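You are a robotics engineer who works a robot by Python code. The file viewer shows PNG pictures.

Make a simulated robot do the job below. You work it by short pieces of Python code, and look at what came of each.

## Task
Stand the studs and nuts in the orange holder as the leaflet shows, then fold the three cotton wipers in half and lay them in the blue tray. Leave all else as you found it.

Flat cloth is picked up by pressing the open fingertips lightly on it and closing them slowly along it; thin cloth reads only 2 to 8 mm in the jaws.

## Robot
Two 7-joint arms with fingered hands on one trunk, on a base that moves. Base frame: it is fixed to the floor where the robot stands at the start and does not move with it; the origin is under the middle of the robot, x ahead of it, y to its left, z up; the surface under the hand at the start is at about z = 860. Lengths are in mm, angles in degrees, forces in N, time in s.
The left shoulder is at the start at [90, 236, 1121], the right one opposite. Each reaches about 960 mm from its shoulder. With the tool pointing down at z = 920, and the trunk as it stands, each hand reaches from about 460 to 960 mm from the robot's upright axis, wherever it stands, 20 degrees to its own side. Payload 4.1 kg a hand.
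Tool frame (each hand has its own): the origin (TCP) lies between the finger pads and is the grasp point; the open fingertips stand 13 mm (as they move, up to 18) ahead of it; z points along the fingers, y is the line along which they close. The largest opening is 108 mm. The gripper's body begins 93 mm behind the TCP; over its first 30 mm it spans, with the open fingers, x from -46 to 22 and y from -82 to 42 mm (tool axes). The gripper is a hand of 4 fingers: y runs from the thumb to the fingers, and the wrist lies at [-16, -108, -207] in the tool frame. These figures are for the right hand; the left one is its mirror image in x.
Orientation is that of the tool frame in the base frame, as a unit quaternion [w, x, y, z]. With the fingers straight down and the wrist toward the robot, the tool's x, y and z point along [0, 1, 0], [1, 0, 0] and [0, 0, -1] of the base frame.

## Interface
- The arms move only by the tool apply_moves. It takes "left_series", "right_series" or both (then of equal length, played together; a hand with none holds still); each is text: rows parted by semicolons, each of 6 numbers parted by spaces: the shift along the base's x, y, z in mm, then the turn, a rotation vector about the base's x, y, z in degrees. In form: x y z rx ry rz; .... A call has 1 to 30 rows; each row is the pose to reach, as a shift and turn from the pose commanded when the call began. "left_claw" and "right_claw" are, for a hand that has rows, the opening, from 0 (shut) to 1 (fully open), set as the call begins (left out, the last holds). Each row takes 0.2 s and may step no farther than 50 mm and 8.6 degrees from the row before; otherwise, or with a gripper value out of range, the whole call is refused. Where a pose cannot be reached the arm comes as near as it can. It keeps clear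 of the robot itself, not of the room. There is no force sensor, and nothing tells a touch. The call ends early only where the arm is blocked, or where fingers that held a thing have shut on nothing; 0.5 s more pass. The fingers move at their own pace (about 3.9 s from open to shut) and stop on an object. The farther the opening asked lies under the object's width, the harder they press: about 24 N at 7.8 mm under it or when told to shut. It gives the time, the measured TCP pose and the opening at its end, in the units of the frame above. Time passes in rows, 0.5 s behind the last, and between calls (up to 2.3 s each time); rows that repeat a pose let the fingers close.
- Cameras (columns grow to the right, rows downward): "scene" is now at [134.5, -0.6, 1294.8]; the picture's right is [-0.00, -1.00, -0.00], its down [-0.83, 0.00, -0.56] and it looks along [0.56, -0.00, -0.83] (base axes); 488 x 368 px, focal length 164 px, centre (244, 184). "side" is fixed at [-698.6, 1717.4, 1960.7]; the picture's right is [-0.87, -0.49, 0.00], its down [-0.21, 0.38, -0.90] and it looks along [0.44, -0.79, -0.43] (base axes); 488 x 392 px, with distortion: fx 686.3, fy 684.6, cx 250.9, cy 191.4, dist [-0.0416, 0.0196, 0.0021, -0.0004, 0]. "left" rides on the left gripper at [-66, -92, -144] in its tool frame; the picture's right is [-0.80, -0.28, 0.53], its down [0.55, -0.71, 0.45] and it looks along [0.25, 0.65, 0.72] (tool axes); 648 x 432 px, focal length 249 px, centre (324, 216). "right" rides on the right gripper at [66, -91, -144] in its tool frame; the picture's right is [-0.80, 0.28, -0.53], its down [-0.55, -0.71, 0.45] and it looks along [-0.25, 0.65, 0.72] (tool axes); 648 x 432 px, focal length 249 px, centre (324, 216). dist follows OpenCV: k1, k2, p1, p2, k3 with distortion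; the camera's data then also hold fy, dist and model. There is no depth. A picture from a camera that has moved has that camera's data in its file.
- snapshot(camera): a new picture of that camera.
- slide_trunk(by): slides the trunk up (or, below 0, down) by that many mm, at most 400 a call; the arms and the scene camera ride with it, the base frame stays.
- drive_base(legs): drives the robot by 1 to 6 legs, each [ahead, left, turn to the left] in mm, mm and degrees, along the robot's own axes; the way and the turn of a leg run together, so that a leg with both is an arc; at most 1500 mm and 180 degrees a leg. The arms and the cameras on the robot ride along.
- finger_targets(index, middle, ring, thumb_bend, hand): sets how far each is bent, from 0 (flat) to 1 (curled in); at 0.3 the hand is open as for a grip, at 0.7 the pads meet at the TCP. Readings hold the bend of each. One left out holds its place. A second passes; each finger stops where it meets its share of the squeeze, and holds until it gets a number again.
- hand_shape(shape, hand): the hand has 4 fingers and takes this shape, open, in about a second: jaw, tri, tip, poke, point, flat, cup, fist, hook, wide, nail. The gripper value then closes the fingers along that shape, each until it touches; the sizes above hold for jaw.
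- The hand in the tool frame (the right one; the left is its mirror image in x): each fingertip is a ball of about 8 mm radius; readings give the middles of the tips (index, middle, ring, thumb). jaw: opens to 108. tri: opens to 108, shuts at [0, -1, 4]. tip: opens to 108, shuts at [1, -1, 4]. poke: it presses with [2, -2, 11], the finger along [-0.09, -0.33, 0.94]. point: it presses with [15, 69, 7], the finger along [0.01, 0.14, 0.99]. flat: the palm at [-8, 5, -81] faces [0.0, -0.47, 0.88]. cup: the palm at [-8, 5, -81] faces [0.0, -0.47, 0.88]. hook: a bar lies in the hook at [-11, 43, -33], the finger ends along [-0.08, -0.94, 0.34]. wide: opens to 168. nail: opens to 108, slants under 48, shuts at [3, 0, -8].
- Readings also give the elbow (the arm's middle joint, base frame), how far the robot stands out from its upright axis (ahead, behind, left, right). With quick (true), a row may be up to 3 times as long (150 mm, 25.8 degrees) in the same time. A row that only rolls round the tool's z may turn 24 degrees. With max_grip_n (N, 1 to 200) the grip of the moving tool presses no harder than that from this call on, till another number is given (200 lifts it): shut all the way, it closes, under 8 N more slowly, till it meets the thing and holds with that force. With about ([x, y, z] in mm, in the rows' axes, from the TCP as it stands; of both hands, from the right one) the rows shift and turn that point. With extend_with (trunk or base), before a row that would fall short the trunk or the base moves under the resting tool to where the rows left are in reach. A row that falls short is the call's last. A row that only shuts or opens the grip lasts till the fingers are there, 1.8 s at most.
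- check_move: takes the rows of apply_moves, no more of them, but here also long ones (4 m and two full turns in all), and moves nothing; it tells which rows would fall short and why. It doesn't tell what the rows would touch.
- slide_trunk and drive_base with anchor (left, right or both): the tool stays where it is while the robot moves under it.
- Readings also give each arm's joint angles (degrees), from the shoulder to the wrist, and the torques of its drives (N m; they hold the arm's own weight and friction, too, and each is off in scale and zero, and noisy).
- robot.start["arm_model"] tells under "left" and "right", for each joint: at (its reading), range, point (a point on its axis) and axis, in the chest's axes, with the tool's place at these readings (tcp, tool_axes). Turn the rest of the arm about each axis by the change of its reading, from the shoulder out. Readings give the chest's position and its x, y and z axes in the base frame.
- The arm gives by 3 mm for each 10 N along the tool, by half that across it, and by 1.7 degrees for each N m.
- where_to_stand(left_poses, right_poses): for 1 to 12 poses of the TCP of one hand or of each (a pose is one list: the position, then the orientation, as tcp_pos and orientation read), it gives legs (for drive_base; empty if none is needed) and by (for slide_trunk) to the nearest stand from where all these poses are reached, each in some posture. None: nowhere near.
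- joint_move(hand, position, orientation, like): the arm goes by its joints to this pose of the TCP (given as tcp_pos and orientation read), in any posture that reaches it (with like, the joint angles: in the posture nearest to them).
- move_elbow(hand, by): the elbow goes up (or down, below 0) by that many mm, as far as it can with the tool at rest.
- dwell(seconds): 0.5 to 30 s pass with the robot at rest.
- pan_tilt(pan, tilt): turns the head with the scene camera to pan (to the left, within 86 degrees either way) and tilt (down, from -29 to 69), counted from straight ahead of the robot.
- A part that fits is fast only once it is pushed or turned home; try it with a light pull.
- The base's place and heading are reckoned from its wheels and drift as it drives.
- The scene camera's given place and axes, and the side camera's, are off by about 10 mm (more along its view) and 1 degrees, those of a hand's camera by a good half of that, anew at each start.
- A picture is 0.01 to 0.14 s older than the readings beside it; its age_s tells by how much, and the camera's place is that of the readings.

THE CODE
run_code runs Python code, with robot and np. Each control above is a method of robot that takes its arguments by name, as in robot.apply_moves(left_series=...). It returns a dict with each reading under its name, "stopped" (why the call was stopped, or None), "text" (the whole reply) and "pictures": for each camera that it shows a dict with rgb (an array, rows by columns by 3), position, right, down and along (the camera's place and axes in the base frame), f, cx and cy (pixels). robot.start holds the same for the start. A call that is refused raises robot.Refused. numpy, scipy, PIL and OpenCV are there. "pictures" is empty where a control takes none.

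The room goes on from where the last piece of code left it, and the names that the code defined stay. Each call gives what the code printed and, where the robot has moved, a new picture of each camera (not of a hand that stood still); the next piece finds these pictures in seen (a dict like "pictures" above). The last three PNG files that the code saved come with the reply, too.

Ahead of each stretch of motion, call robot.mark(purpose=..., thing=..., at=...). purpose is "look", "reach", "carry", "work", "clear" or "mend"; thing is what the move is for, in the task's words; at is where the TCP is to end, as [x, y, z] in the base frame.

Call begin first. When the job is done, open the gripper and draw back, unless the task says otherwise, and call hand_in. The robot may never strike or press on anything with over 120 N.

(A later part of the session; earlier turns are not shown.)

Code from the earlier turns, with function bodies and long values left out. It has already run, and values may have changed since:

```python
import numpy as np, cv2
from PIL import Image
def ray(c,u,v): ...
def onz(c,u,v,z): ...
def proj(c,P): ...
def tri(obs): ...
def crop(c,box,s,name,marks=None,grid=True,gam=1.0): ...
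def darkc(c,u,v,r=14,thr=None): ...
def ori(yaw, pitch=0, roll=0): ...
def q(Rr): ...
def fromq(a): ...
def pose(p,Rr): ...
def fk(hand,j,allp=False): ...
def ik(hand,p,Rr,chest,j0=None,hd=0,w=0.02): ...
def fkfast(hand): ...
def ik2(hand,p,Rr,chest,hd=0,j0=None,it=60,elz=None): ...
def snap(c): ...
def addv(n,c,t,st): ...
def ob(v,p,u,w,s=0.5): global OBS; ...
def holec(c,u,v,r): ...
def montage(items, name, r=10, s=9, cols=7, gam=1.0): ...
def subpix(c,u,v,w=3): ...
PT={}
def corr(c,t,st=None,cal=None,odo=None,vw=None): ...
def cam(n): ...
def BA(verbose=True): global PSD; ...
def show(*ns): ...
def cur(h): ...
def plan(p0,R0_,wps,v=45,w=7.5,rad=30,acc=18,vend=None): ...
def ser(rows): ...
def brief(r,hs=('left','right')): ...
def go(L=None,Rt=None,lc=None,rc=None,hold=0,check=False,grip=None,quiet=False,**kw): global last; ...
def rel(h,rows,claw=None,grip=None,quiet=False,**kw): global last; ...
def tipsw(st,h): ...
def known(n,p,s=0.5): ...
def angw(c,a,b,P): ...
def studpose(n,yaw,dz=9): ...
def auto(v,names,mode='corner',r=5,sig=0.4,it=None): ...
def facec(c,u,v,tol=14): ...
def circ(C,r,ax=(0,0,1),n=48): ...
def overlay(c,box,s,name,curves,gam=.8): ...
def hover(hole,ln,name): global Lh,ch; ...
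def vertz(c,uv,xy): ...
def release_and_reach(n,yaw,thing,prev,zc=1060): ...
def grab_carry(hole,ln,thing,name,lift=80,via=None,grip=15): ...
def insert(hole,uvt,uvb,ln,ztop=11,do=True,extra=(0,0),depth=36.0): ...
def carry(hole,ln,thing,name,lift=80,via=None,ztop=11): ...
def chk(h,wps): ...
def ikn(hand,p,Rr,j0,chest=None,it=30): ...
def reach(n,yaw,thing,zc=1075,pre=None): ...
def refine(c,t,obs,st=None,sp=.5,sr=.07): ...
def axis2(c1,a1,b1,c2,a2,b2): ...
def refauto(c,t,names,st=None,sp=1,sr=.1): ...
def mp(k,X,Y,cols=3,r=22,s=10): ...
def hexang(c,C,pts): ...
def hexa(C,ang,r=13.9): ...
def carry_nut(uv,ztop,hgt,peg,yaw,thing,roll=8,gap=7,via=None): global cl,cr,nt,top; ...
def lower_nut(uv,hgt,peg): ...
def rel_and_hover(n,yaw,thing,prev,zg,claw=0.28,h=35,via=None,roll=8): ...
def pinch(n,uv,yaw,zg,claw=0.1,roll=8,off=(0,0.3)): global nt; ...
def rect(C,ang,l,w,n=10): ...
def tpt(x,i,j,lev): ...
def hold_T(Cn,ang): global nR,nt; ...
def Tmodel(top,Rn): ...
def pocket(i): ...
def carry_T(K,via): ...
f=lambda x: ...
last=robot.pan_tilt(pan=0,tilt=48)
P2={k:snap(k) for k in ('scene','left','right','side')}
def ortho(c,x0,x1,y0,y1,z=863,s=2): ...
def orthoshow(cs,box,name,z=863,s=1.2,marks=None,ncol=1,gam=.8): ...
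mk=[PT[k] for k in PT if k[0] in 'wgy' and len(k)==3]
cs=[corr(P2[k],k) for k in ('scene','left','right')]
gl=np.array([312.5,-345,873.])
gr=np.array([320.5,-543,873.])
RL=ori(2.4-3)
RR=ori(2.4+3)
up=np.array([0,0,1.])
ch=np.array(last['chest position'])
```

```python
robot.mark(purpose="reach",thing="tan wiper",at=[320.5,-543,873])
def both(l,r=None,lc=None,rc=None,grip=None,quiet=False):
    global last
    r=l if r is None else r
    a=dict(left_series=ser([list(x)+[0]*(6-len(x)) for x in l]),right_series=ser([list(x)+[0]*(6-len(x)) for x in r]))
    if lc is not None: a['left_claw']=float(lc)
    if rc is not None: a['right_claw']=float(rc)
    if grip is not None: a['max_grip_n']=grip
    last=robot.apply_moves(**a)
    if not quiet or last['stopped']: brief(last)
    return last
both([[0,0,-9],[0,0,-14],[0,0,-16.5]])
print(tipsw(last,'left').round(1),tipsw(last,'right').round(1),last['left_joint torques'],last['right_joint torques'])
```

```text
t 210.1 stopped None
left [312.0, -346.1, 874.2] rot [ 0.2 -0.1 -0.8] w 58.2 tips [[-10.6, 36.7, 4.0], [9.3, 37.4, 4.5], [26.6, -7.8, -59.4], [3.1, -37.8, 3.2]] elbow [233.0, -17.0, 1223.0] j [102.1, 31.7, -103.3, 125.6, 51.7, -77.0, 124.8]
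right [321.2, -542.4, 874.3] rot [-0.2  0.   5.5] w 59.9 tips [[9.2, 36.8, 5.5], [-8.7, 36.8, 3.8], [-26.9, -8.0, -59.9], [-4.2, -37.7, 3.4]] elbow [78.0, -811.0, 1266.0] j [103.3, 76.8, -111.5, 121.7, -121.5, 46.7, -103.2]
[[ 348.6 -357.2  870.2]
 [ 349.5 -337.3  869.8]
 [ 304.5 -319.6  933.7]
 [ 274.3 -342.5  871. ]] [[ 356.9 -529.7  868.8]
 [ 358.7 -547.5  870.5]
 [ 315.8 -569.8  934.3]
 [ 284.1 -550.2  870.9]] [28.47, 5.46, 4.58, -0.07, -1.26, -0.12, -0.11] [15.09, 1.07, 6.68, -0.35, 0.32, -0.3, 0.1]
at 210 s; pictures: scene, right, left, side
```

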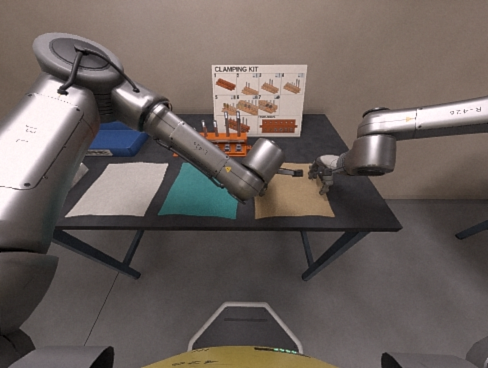

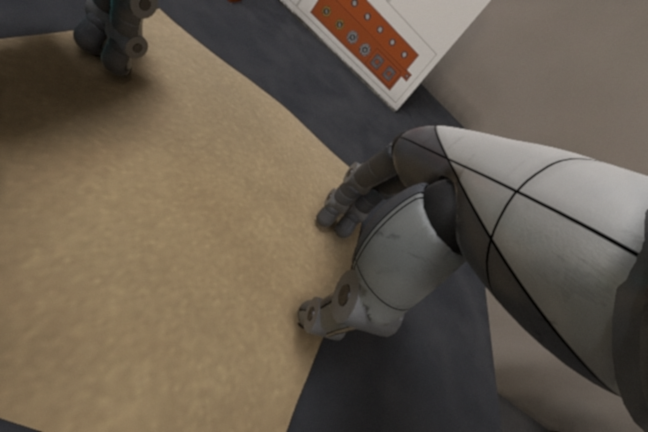

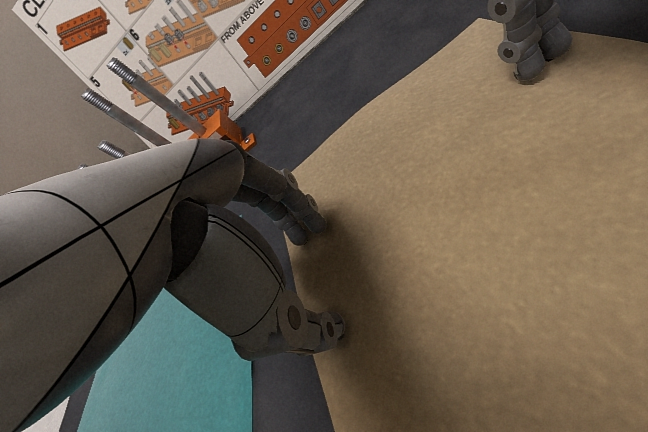

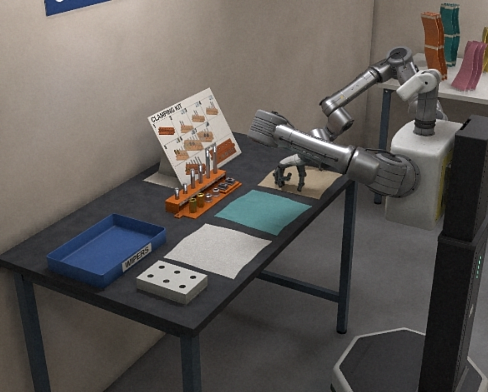

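```python
robot.mark(purpose="work",thing="tan wiper",at=[320.5,-543,873])
both([[0,0,-1.5]]*9,lc=0,rc=0,grip=15)
print(tipsw(last,'left').round(1),tipsw(last,'right').round(1),last['left_joint torques'],last['right_joint torques'])
```

```text
t 212.3 stopped None
left [311.7, -346.1, 874.1] rot [ 0.2 -0.3 -0.9] w 50.3 tips [[-10.3, 34.6, 3.8], [10.1, 38.3, 4.2], [26.6, -7.8, -59.4], [1.1, -29.4, 2.7]] elbow [233.0, -17.0, 1222.0] j [102.0, 31.7, -103.4, 125.5, 51.5, -77.0, 124.8]
right [319.9, -542.7, 874.3] rot [-0.2  0.1  5.5] w 38.2 tips [[9.6, 30.3, 3.5], [-9.3, 29.0, 4.1], [-26.9, -8.0, -59.9], [-2.0, -26.0, 4.0]] elbow [77.0, -812.0, 1265.0] j [103.3, 76.9, -111.5, 121.6, -121.3, 46.6, -103.4]
[[ 346.2 -356.9  870.5]
 [ 350.2 -336.6  870.1]
 [ 304.  -319.5  933.5]
 [ 282.3 -344.5  871.2]] [[ 349.1 -530.2  870.7]
 [ 349.7 -549.2  870.2]
 [ 314.6 -570.   934.3]
 [ 294.2 -547.2  870.4]] [26.23, 4.8, 3.63, 0.9, -0.51, 0.22, -0.06] [13.97, 0.05, 5.59, -0.86, 0.28, -0.51, 0.07]
at 212 s; pictures: scene, right, left, side
```

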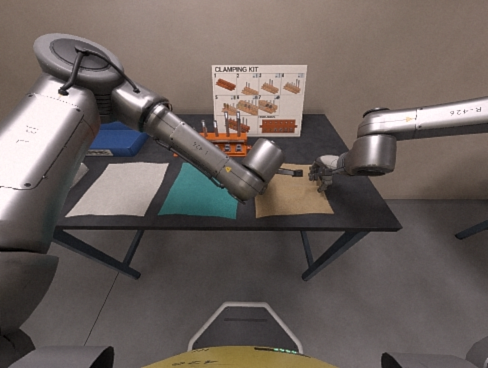

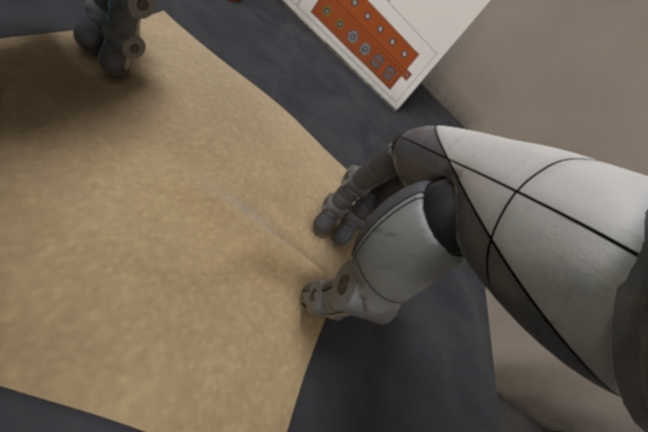

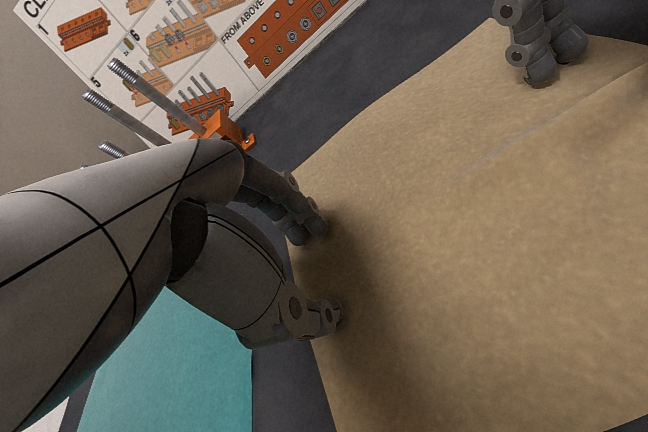

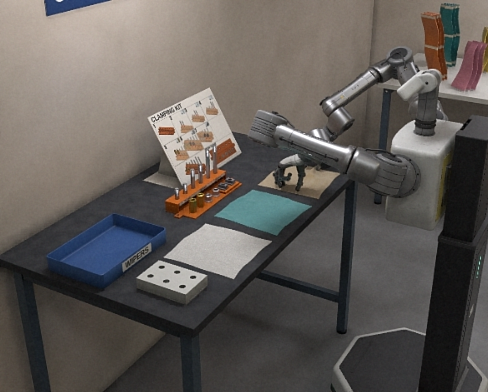

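```python
both([[0,0,1.8]]*7,lc=0,rc=0)
print(tipsw(last,'left').round(1),tipsw(last,'right').round(1),last['left_joint torques'],last['right_joint torques'])
```

```text
t 214.3 stopped None
left [312.9, -345.9, 874.2] rot [ 0.2 -0.2 -0.8] w 14.6 tips [[-9.6, 16.1, 3.8], [10.5, 19.2, 4.3], [26.8, -7.7, -59.6], [-0.9, -11.6, 2.7]] elbow [233.0, -16.0, 1222.0] j [102.0, 31.7, -103.3, 125.6, 51.6, -77.1, 124.7]
right [321.2, -542.6, 874.0] rot [-0.2  0.1  5.4] w 14.8 tips [[7.5, 15.0, 3.0], [-10.1, 12.0, 2.1], [-27.5, -4.3, -71.7], [2.9, 0.7, -1.0]] elbow [77.0, -812.0, 1265.0] j [103.3, 76.9, -111.4, 121.7, -121.4, 46.7, -103.2]
[[ 328.9 -355.7  870.4]
 [ 332.3 -335.7  870. ]
 [ 305.4 -319.2  933.9]
 [ 301.3 -346.6  871.5]] [[ 335.4 -533.7  870.9]
 [ 334.1 -551.5  871.9]
 [ 319.6 -570.1  945.8]
 [ 321.6 -539.6  875. ]] [28.43, 4.83, 3.64, 1.07, -1.04, 0.03, -0.15] [15.81, 1.63, 6.7, 0.06, 0.42, -0.3, 0.05]
at 214 s; pictures: scene, right, left, side
```

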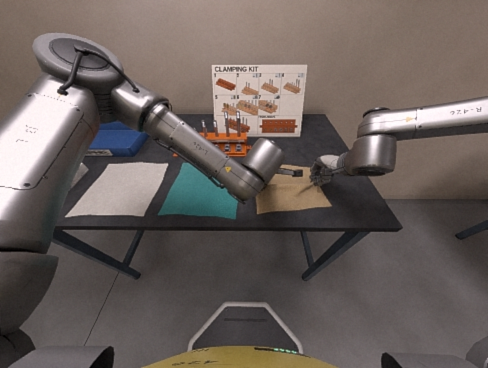

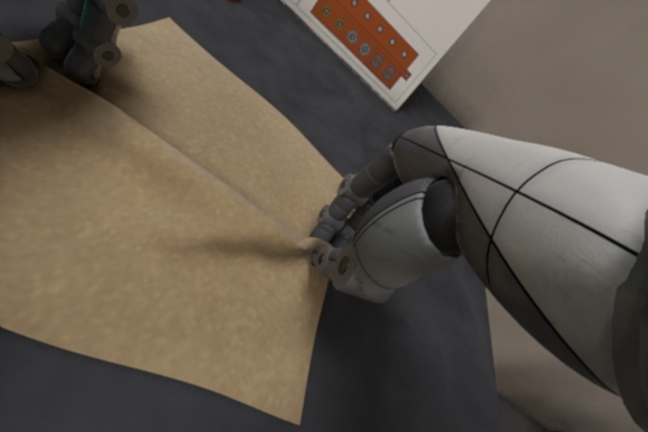

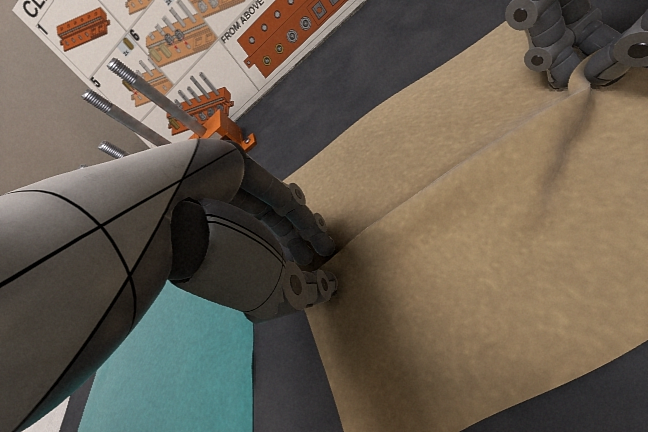

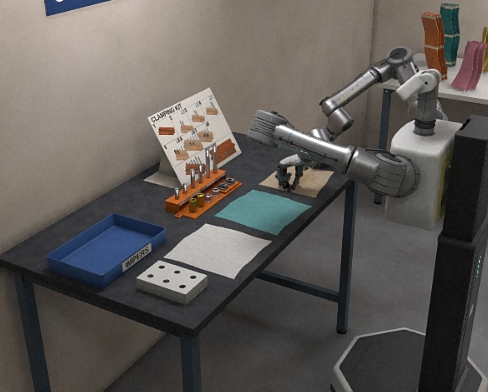

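```python
robot.mark(purpose="work",thing="tan wiper",at=[320.5,-543,1030])
both([[0,0,0.5],[0,0,.8],[0,0,1],[0,0,1],[0,0,1.5],[0,0,4],[0,0,10],[0,0,20],[0,0,32]],lc=0,rc=0)
crop(seen['left'],(480,0,648,140),5,'a.png')
```

```text
t 217.5 stopped None
left [312.0, -345.9, 905.3] rot [ 0.2  0.  -0.8] w 0.0 tips [[-10.0, 10.0, 5.9], [9.1, 11.9, 1.0], [26.9, -4.0, -70.8], [-1.5, -1.2, 2.8]] elbow [227.0, -11.0, 1243.1] j [104.5, 33.5, -100.5, 126.6, 55.9, -77.6, 122.7]
right [320.3, -542.9, 905.0] rot [-0.2  0.1  5.5] w 5.7 tips [[10.1, 14.4, 4.3], [-10.2, 9.5, 3.4], [-27.5, -4.3, -71.7], [2.9, 0.1, 0.0]] elbow [62.0, -816.0, 1278.0] j [106.7, 79.1, -110.9, 121.8, -115.6, 47.7, -108.1]
at 218 s; pictures: scene, right, left, side, a.png
```

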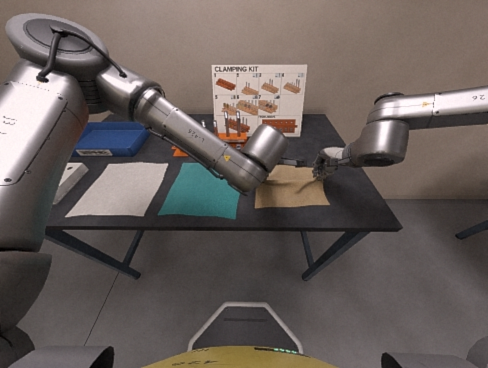

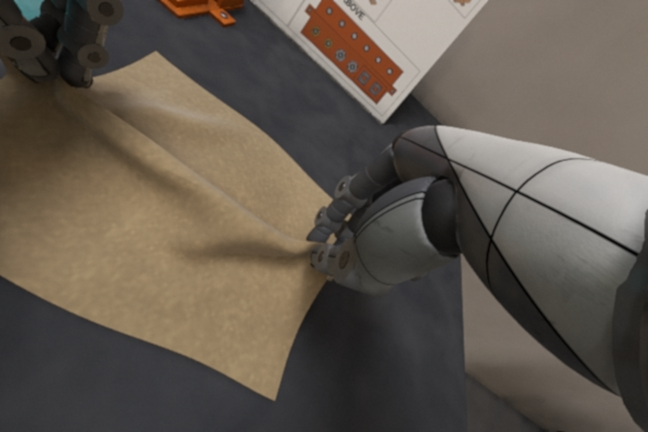

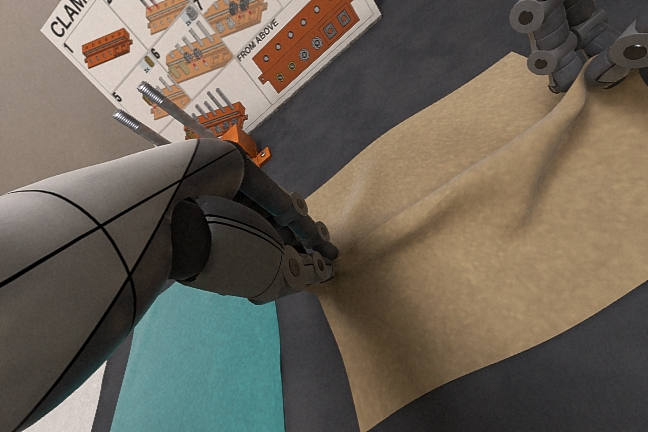

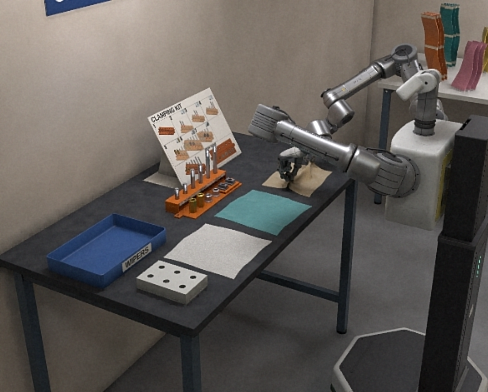

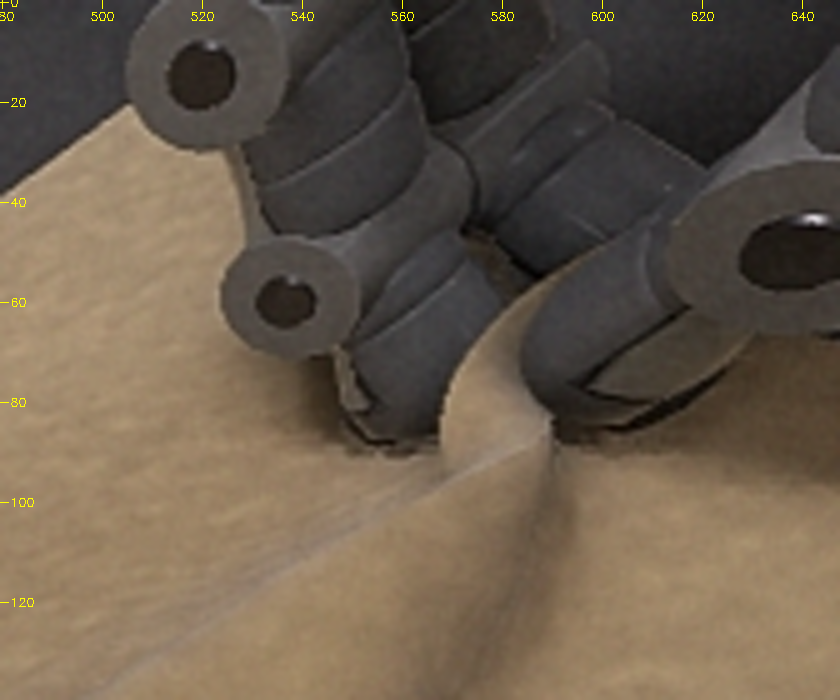

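```python
pl,_=cur('left');pr,_=cur('right')
go(L=[(np.array([pl[0],pl[1],1060.]),None)],Rt=[(np.array([pr[0],pr[1],1060.]),None)],v=28,acc=10)
crop(seen['scene'],(220,110,380,230),6,'a.png');crop(seen['side'],(230,100,370,220),7,'b.png')
```

```text
t 220.3 stopped None
left [312.1, -346.3, 1059.9] rot [ 0.2  0.  -0.8] w 0.0 tips [[-10.0, 10.0, 5.9], [9.1, 11.9, 1.0], [26.9, -4.0, -70.8], [-1.5, -1.2, 2.8]] elbow [179.0, 8.0, 1342.0] j [118.3, 40.8, -89.6, 124.4, 77.5, -78.5, 110.6]
right [319.8, -543.3, 1060.4] rot [-0.2  0.1  5.4] w 4.8 tips [[10.1, 14.4, 4.3], [-10.2, 9.5, 3.4], [-27.5, -4.3, -71.7], [3.6, 0.8, 0.4]] elbow [7.0, -826.0, 1319.0] j [121.3, 85.8, -106.3, 116.0, -90.8, 58.2, -129.1]
at 220 s; pictures: scene, right, left, side, a.png, b.png
```

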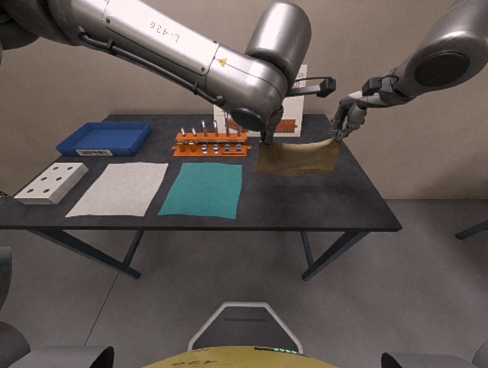

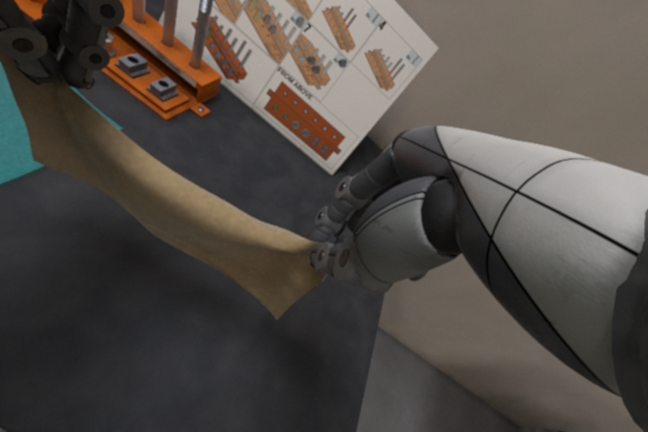

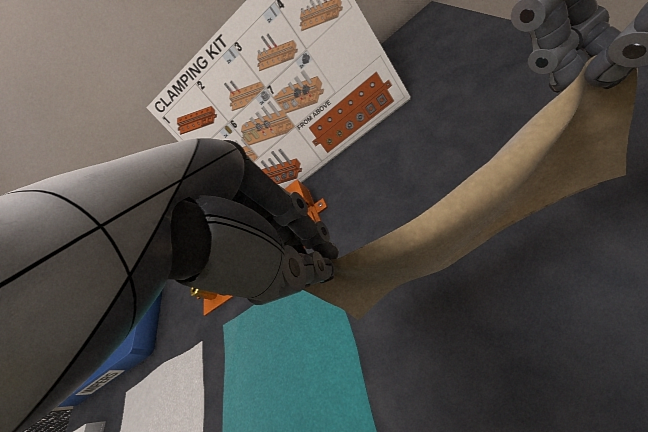

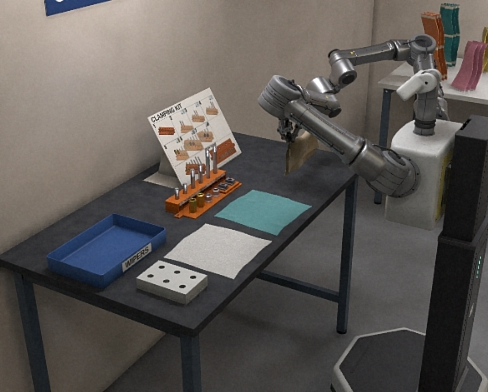

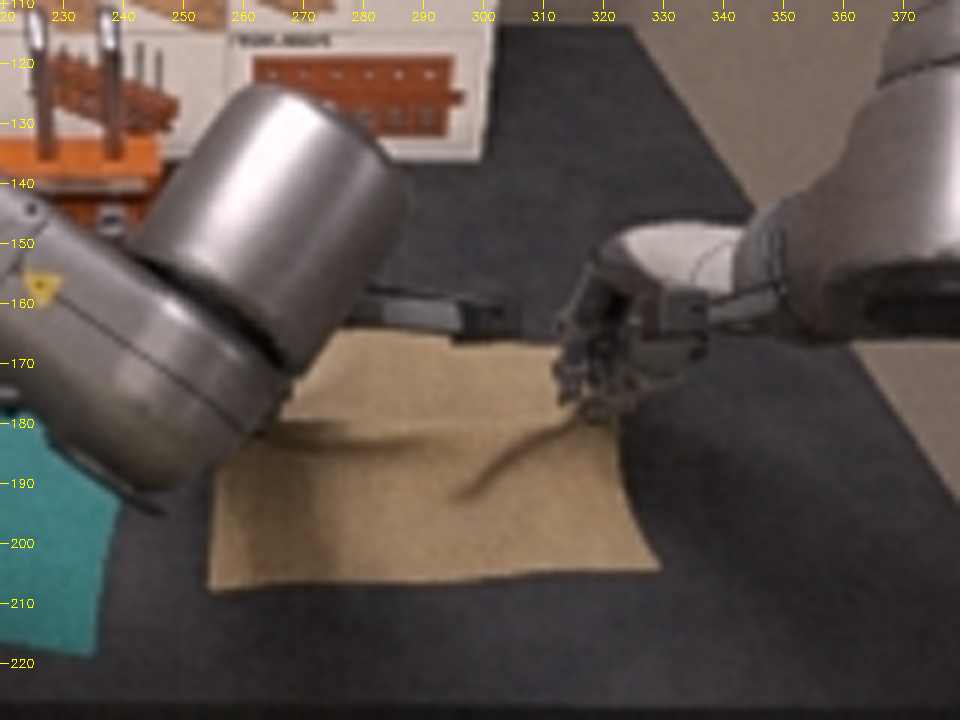

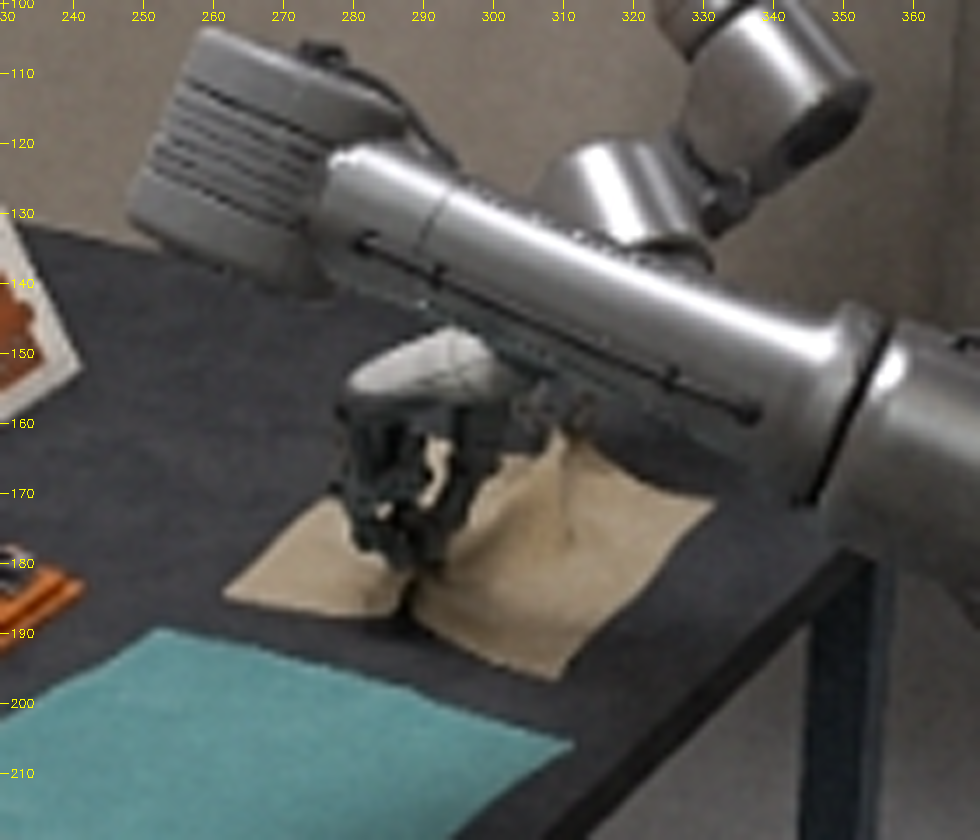

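```python
P3={k:snap(k) for k in ('scene','left','right','side')}
crop(P3['scene'],(240,120,360,190),8,'a.png',gam=.7);crop(P3['side'],(270,115,340,190),12,'b.png',gam=.7)
crop(P3['left'],(290,40,648,340),3,'c.png',gam=.7)
```

```text
at 222 s; pictures: a.png, b.png, c.png
```

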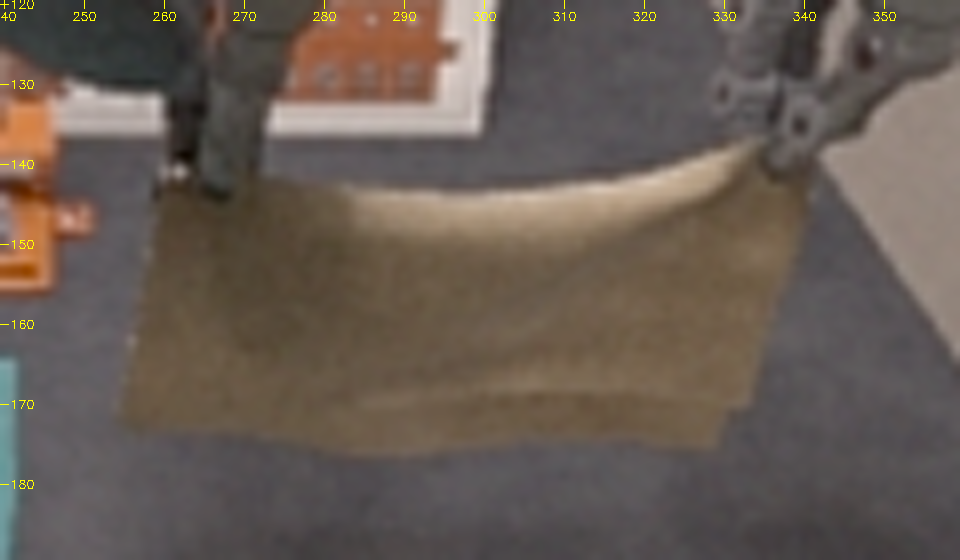

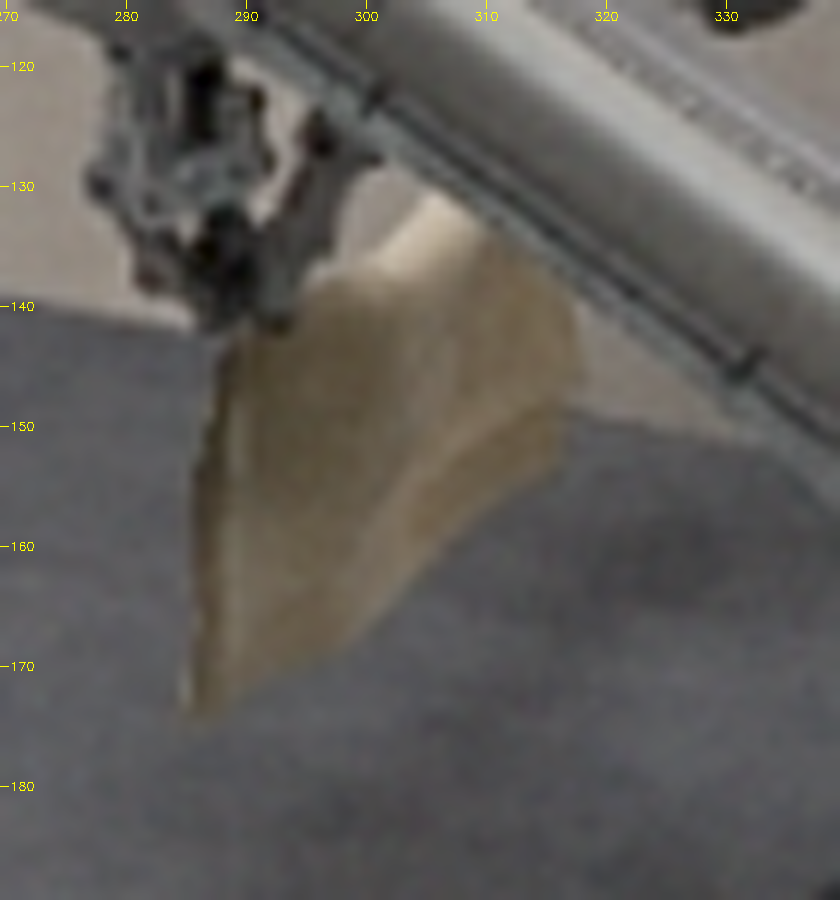

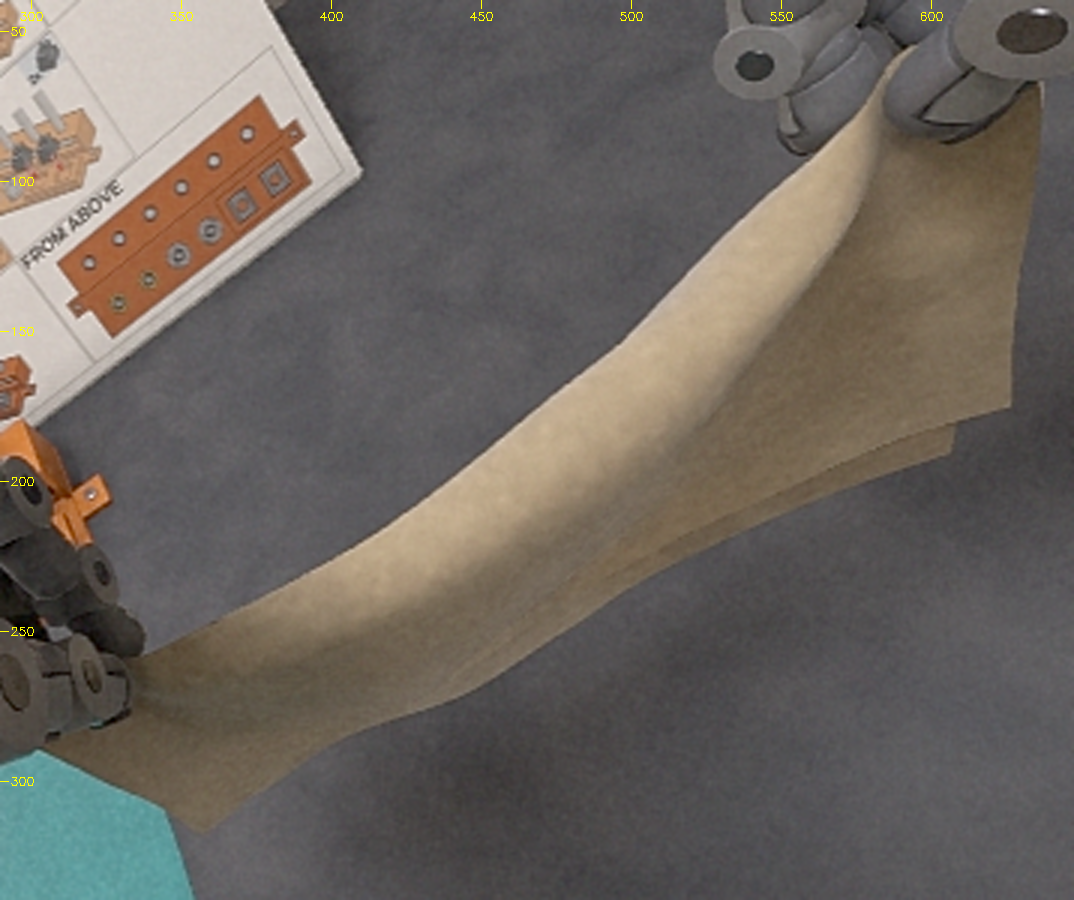

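```python
C={k:corr(P3[k],k) for k in P3}
print('NR',tri([(C['scene'],333.5,170.5),(C['left'],626.5,175)]))
print('FR',tri([(C['scene'],329,175.5),(C['left'],606,190)]))
print('L',tri([(C['scene'],254.5,173),(C['left'],356,317),(C['side'],285,175)]))
crop(P3['right'],(0,40,340,340),3,'c.png',gam=.7)
crop(P3['left'],(300,250,420,330),8,'b.png',gam=.6)
crop(P3['right'],(0,60,120,200),6,'a.png',gam=.6)
```

```text
NR (array([ 298.99, -561.65,  961.32]), [array([-0.2,  0. ]), array([ 0.8, -0.5])])
FR (array([ 305.24, -560.93,  932.86]), [array([-0.1,  0. ]), array([ 0.4, -0.2])])
L (array([ 316.37, -313.84,  930.01]), [array([-1.4,  0.1]), array([ 1.3, -3.5]), array([ 0.8, -0.2])])
at 222 s; pictures: c.png, b.png, a.png
```

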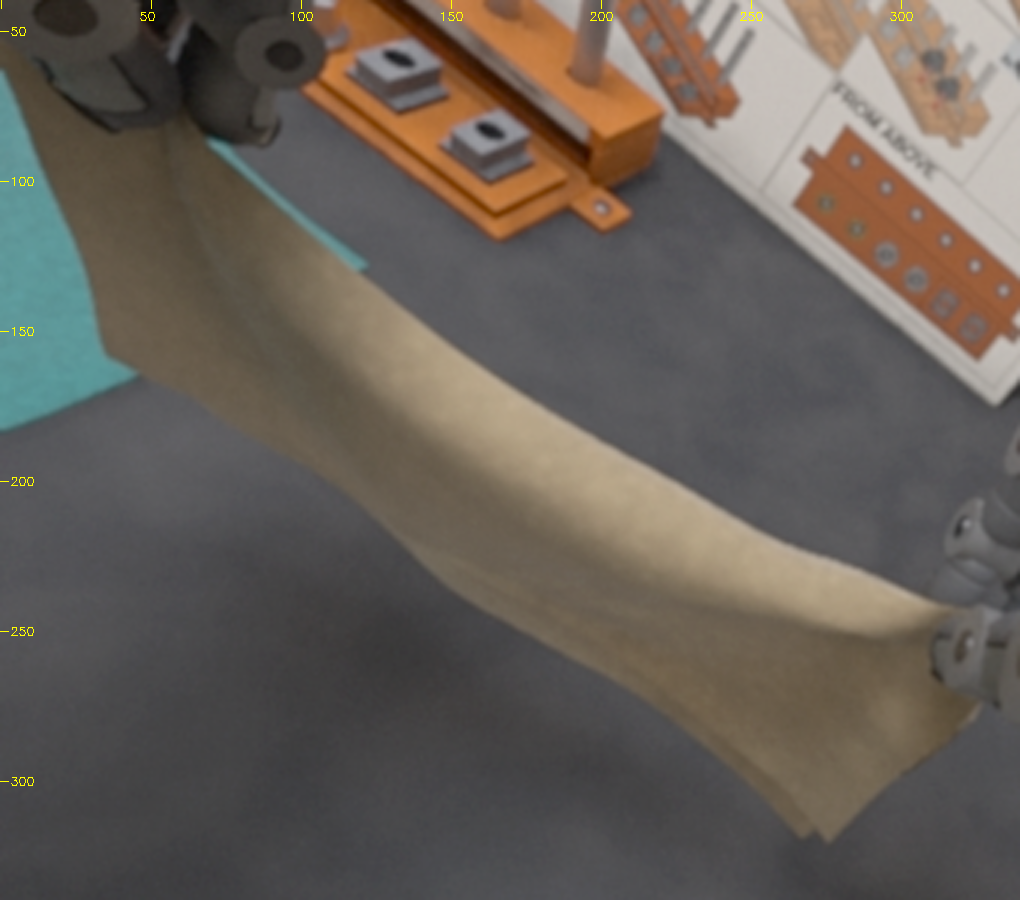

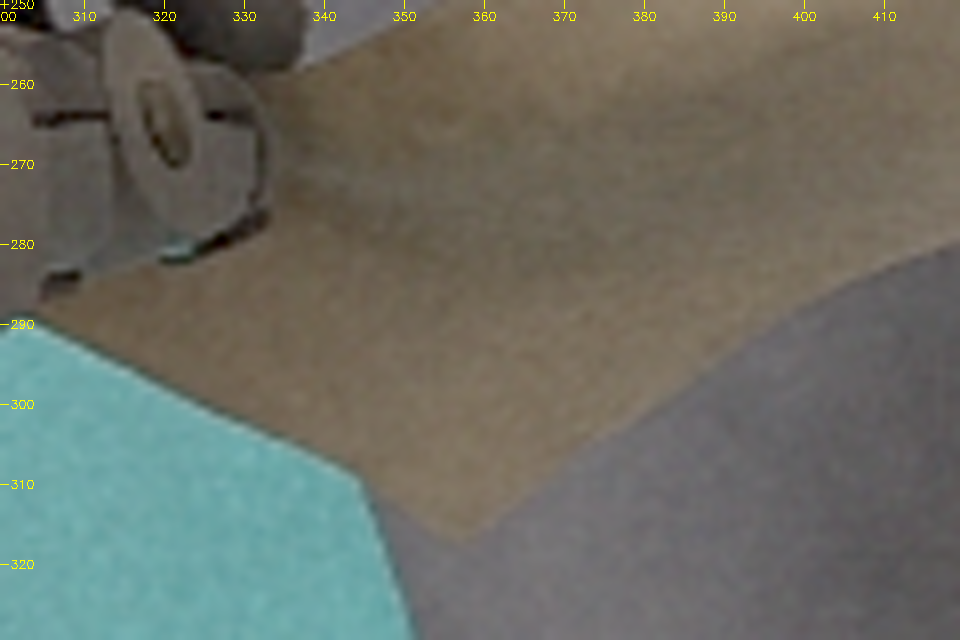

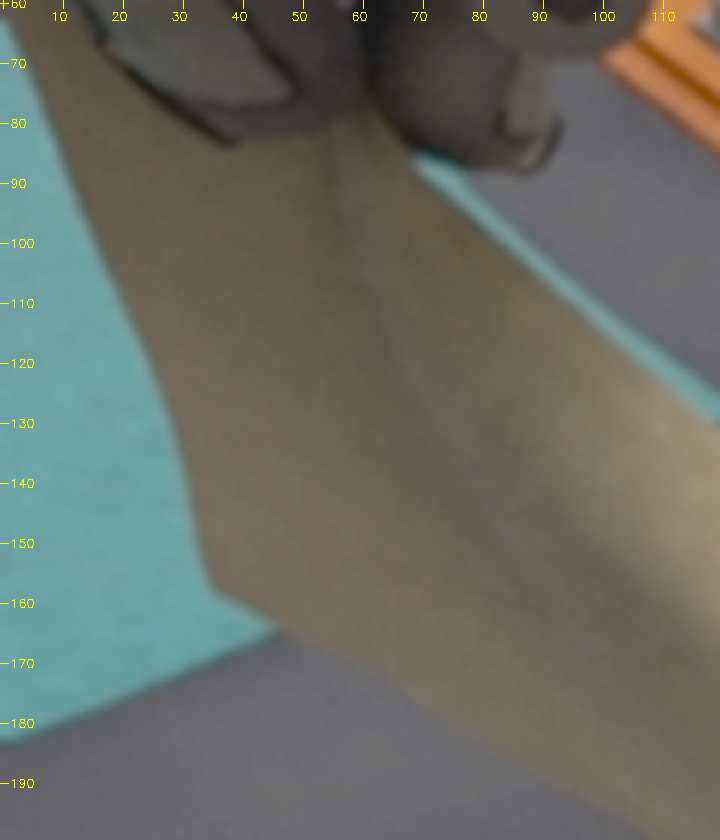

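```python
robot.mark(purpose="carry",thing="tan wiper",at=[625,260,886])
bx,by,bh=last['robot x, y, heading']
last=robot.drive_base(legs=[[-205-bx,300-by,0]])
print(last['text'])
```

```text
t: 225.6
left_tcp_pos: [338.9, 250.7, 1059.6]
left_orientation: [-0.002, 0.714, 0.7, 0.002]
left_grip_width: 0.0
left_shape: tri
left_bend: [0.66, 0.7, 1.0, 0.7]
left_fingertips: [[-10.0, 10.0, 5.9], [9.1, 11.9, 1.0], [26.9, -4.0, -70.8], [-1.5, -1.2, 2.8]]
left_joint angles: [118.3, 40.8, -89.6, 124.4, 77.5, -78.5, 110.6]
left_joint torques: [29.21, 6.08, 5.21, -2.89, -1.73, -0.01, -0.06]
left_elbow: [207.0, 605.0, 1342.0]
right_tcp_pos: [346.0, 53.3, 1060.2]
right_orientation: [0.001, 0.674, 0.738, -0.002]
right_grip_width: 4.8
right_shape: tri
right_bend: [0.65, 0.69, 1.0, 0.73]
right_fingertips: [[10.1, 14.4, 4.3], [-10.2, 9.5, 3.4], [-27.5, -4.3, -71.7], [3.6, 0.8, 0.4]]
right_joint angles: [121.3, 85.8, -106.4, 116.0, -90.8, 58.1, -129.2]
right_joint torques: [14.2, -2.47, 8.29, -3.86, 0.48, -0.69, 0.1]
right_elbow: [32.0, -228.0, 1319.0]
trunk travel left (down, up): [-616.0, 324.0]
robot x, y, heading: [-200.9, 308.0, -0.1]
stands out: [610.0, 290.0, 370.0, 620.0]
chest position: [-198.8, 307.0, 1109.1]
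chest axes: [[1.0, -0.0029, -0.0038], [0.0029, 1.0, 0.0015], [0.0038, -0.0015, 1.0]]
head pan, tilt: [0.0, 48.0]
at 226 s; pictures: scene, right, left, side
```

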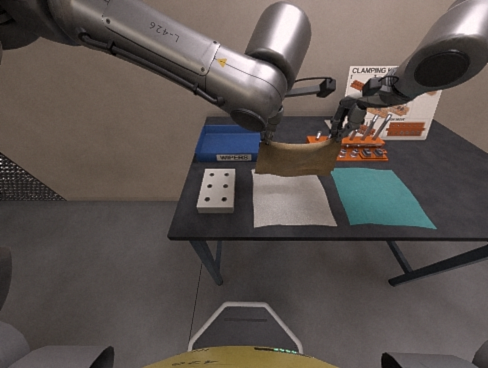

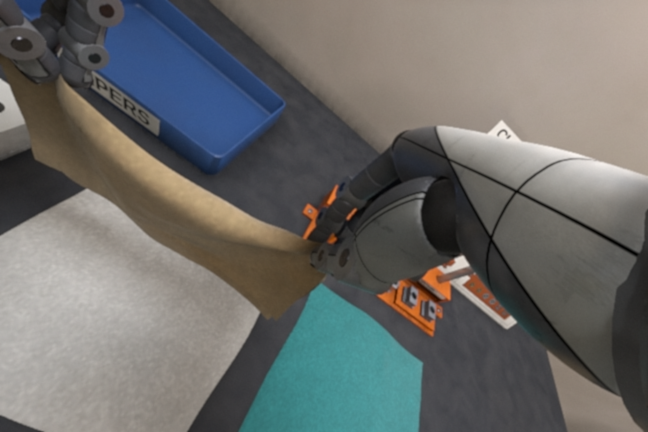

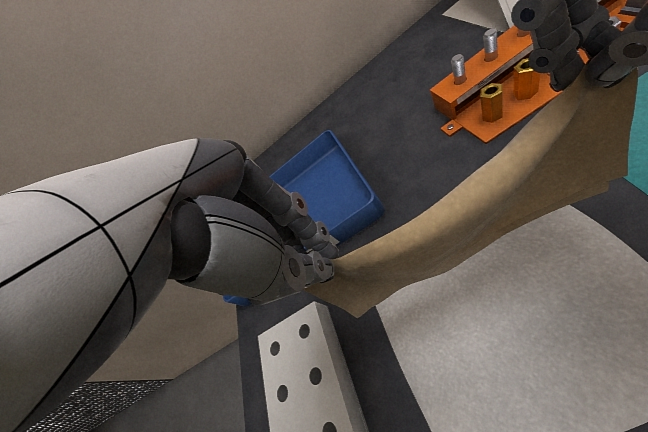

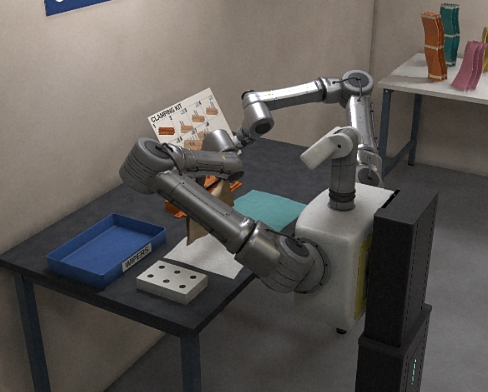

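```python
P4={k:snap(k) for k in ('scene','left','right','side')}
C={k:corr(P4[k],k) for k in P4}
mk=[PT[k] for k in ('TNL','TNR','TFR','TFL')]
orthoshow([C['scene'],C['left'],C['right']],(440,730,160,550),'a.png',z=912,marks=mk,s=1.3,ncol=3,gam=.6)
mk=[PT[k] for k in PT if k[0] in 'wg' and len(k)==3]
orthoshow([C['scene'],C['left'],C['right']],(150,480,-300,320),'b.png',marks=mk,s=1.2)
def laypath(xl,yc,zf,sep=198,x_end=625):
    W=[(xl-45,zf+205),(xl-14,zf+195),(xl,zf+135),(x_end,zf+21)]
    return [(np.array([x,yc+sep/2,z]),None) for x,z in W],[(np.array([x,yc-sep/2,z]),None) for x,z in W]
Lw,Rw=laypath(508,360,865)
go(L=Lw,Rt=Rw,check=True,v=30)
```

```text
18 every row is in reach
left fingertips at the last pose, as now bent (base frame): [[635.0, 449.0, 880.0], [636.0, 469.0, 885.0], [621.0, 486.0, 957.0], [624.0, 457.0, 883.0]]
right fingertips at the last pose, as now bent (base frame): [[638.0, 273.0, 882.0], [636.0, 252.0, 883.0], [624.0, 234.0, 957.0], [626.0, 264.0, 885.0]]
at 226 s; pictures: scene, side, a.png, b.png
```

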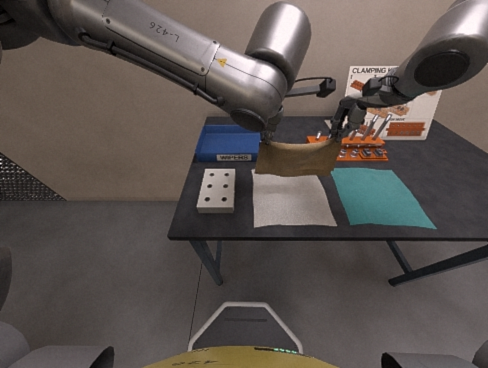

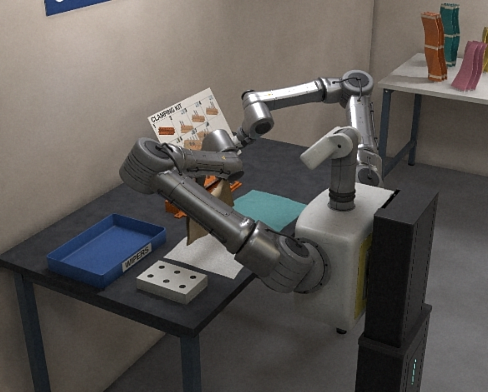

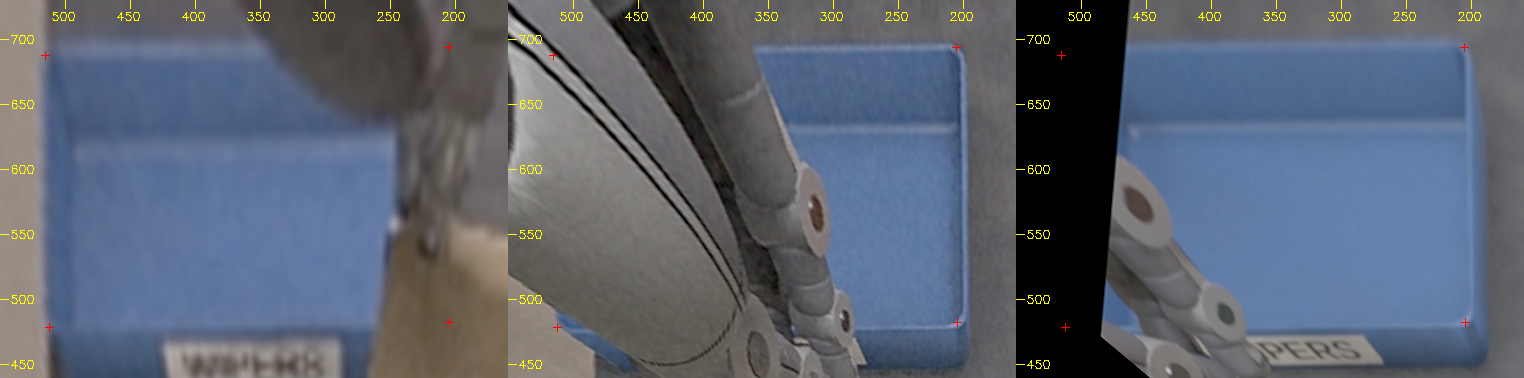

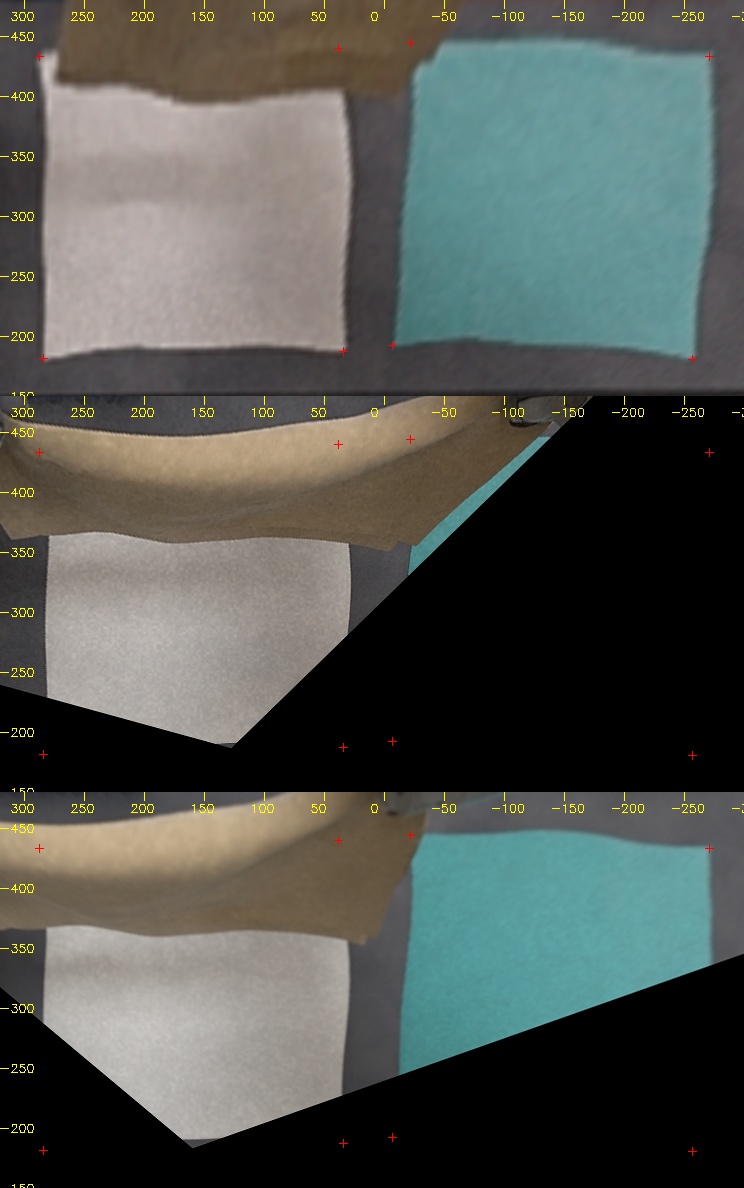

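```python
def pair(W,yc=358,sep=198,dxr=4):
    return dict(L=[(np.array([x,yc+sep/2,z]),None) for x,z in W],Rt=[(np.array([x+dxr,yc-sep/2,z]),None) for x,z in W])
go(**pair([(455,1070),(500,1062),(512,1000),(560,955)]),v=28,acc=10,rad=25)
```

```text
t 230.4 stopped None
left [560.0, 457.8, 954.7] rot [ 0.2 -0.1 -1. ] w 0.0 tips [[-10.0, 10.0, 5.9], [9.1, 11.9, 1.0], [26.9, -4.0, -70.8], [-1.5, -1.2, 2.8]] elbow [215.0, 721.0, 1229.0] j [97.5, 53.5, -97.8, 99.2, 64.8, -56.6, 77.6]
right [564.2, 259.9, 955.1] rot [-0.2  0.2  5.2] w 4.8 tips [[10.1, 14.4, 4.3], [-10.2, 9.5, 3.4], [-27.5, -4.3, -71.7], [3.6, 0.8, 0.4]] elbow [242.0, -5.0, 1258.0] j [105.7, 39.1, -103.0, 68.9, -90.9, 50.1, -128.1]
at 230 s; pictures: scene, right, left, side
```

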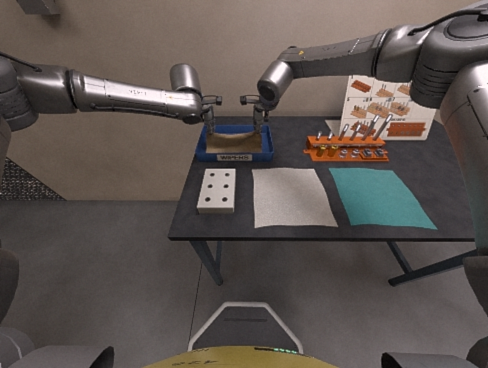

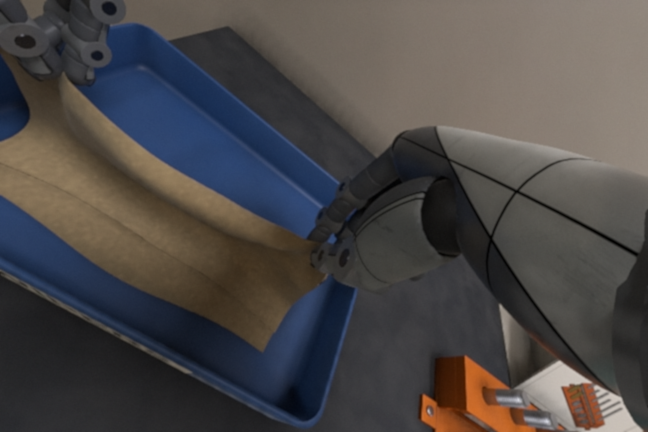

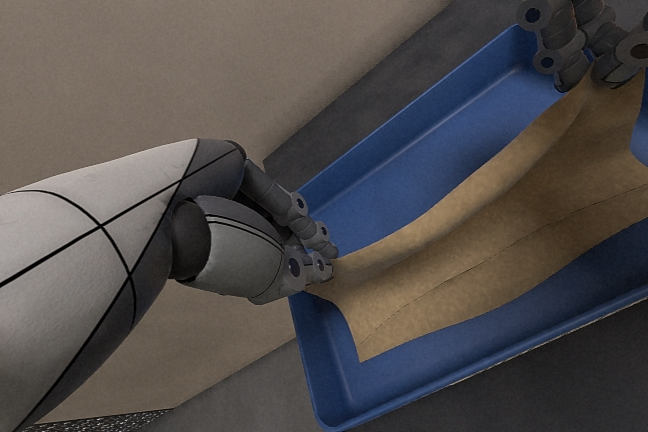

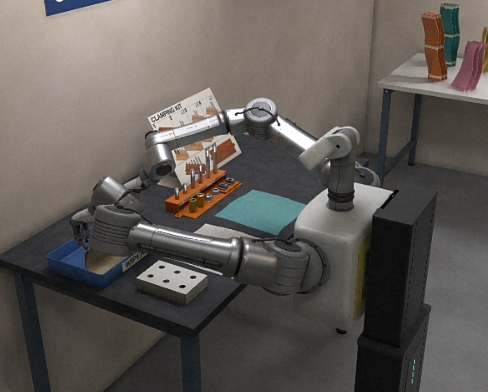

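```python
C={k:corr(seen[k],k) for k in seen}
orthoshow([C['left'],C['right']],(460,710,190,530),'a.png',z=867,s=2.6,gam=.6)
print(tri([(C['left'],360,362),(C['right'],-10,0)]) if 0 else '')
print(onz(C['left'],360,362,866),onz(C['right'],263,351,866))
```

```text
[513.57 489.46 866.  ] [514.87 242.66 866.  ]
at 230 s; pictures: a.png
```

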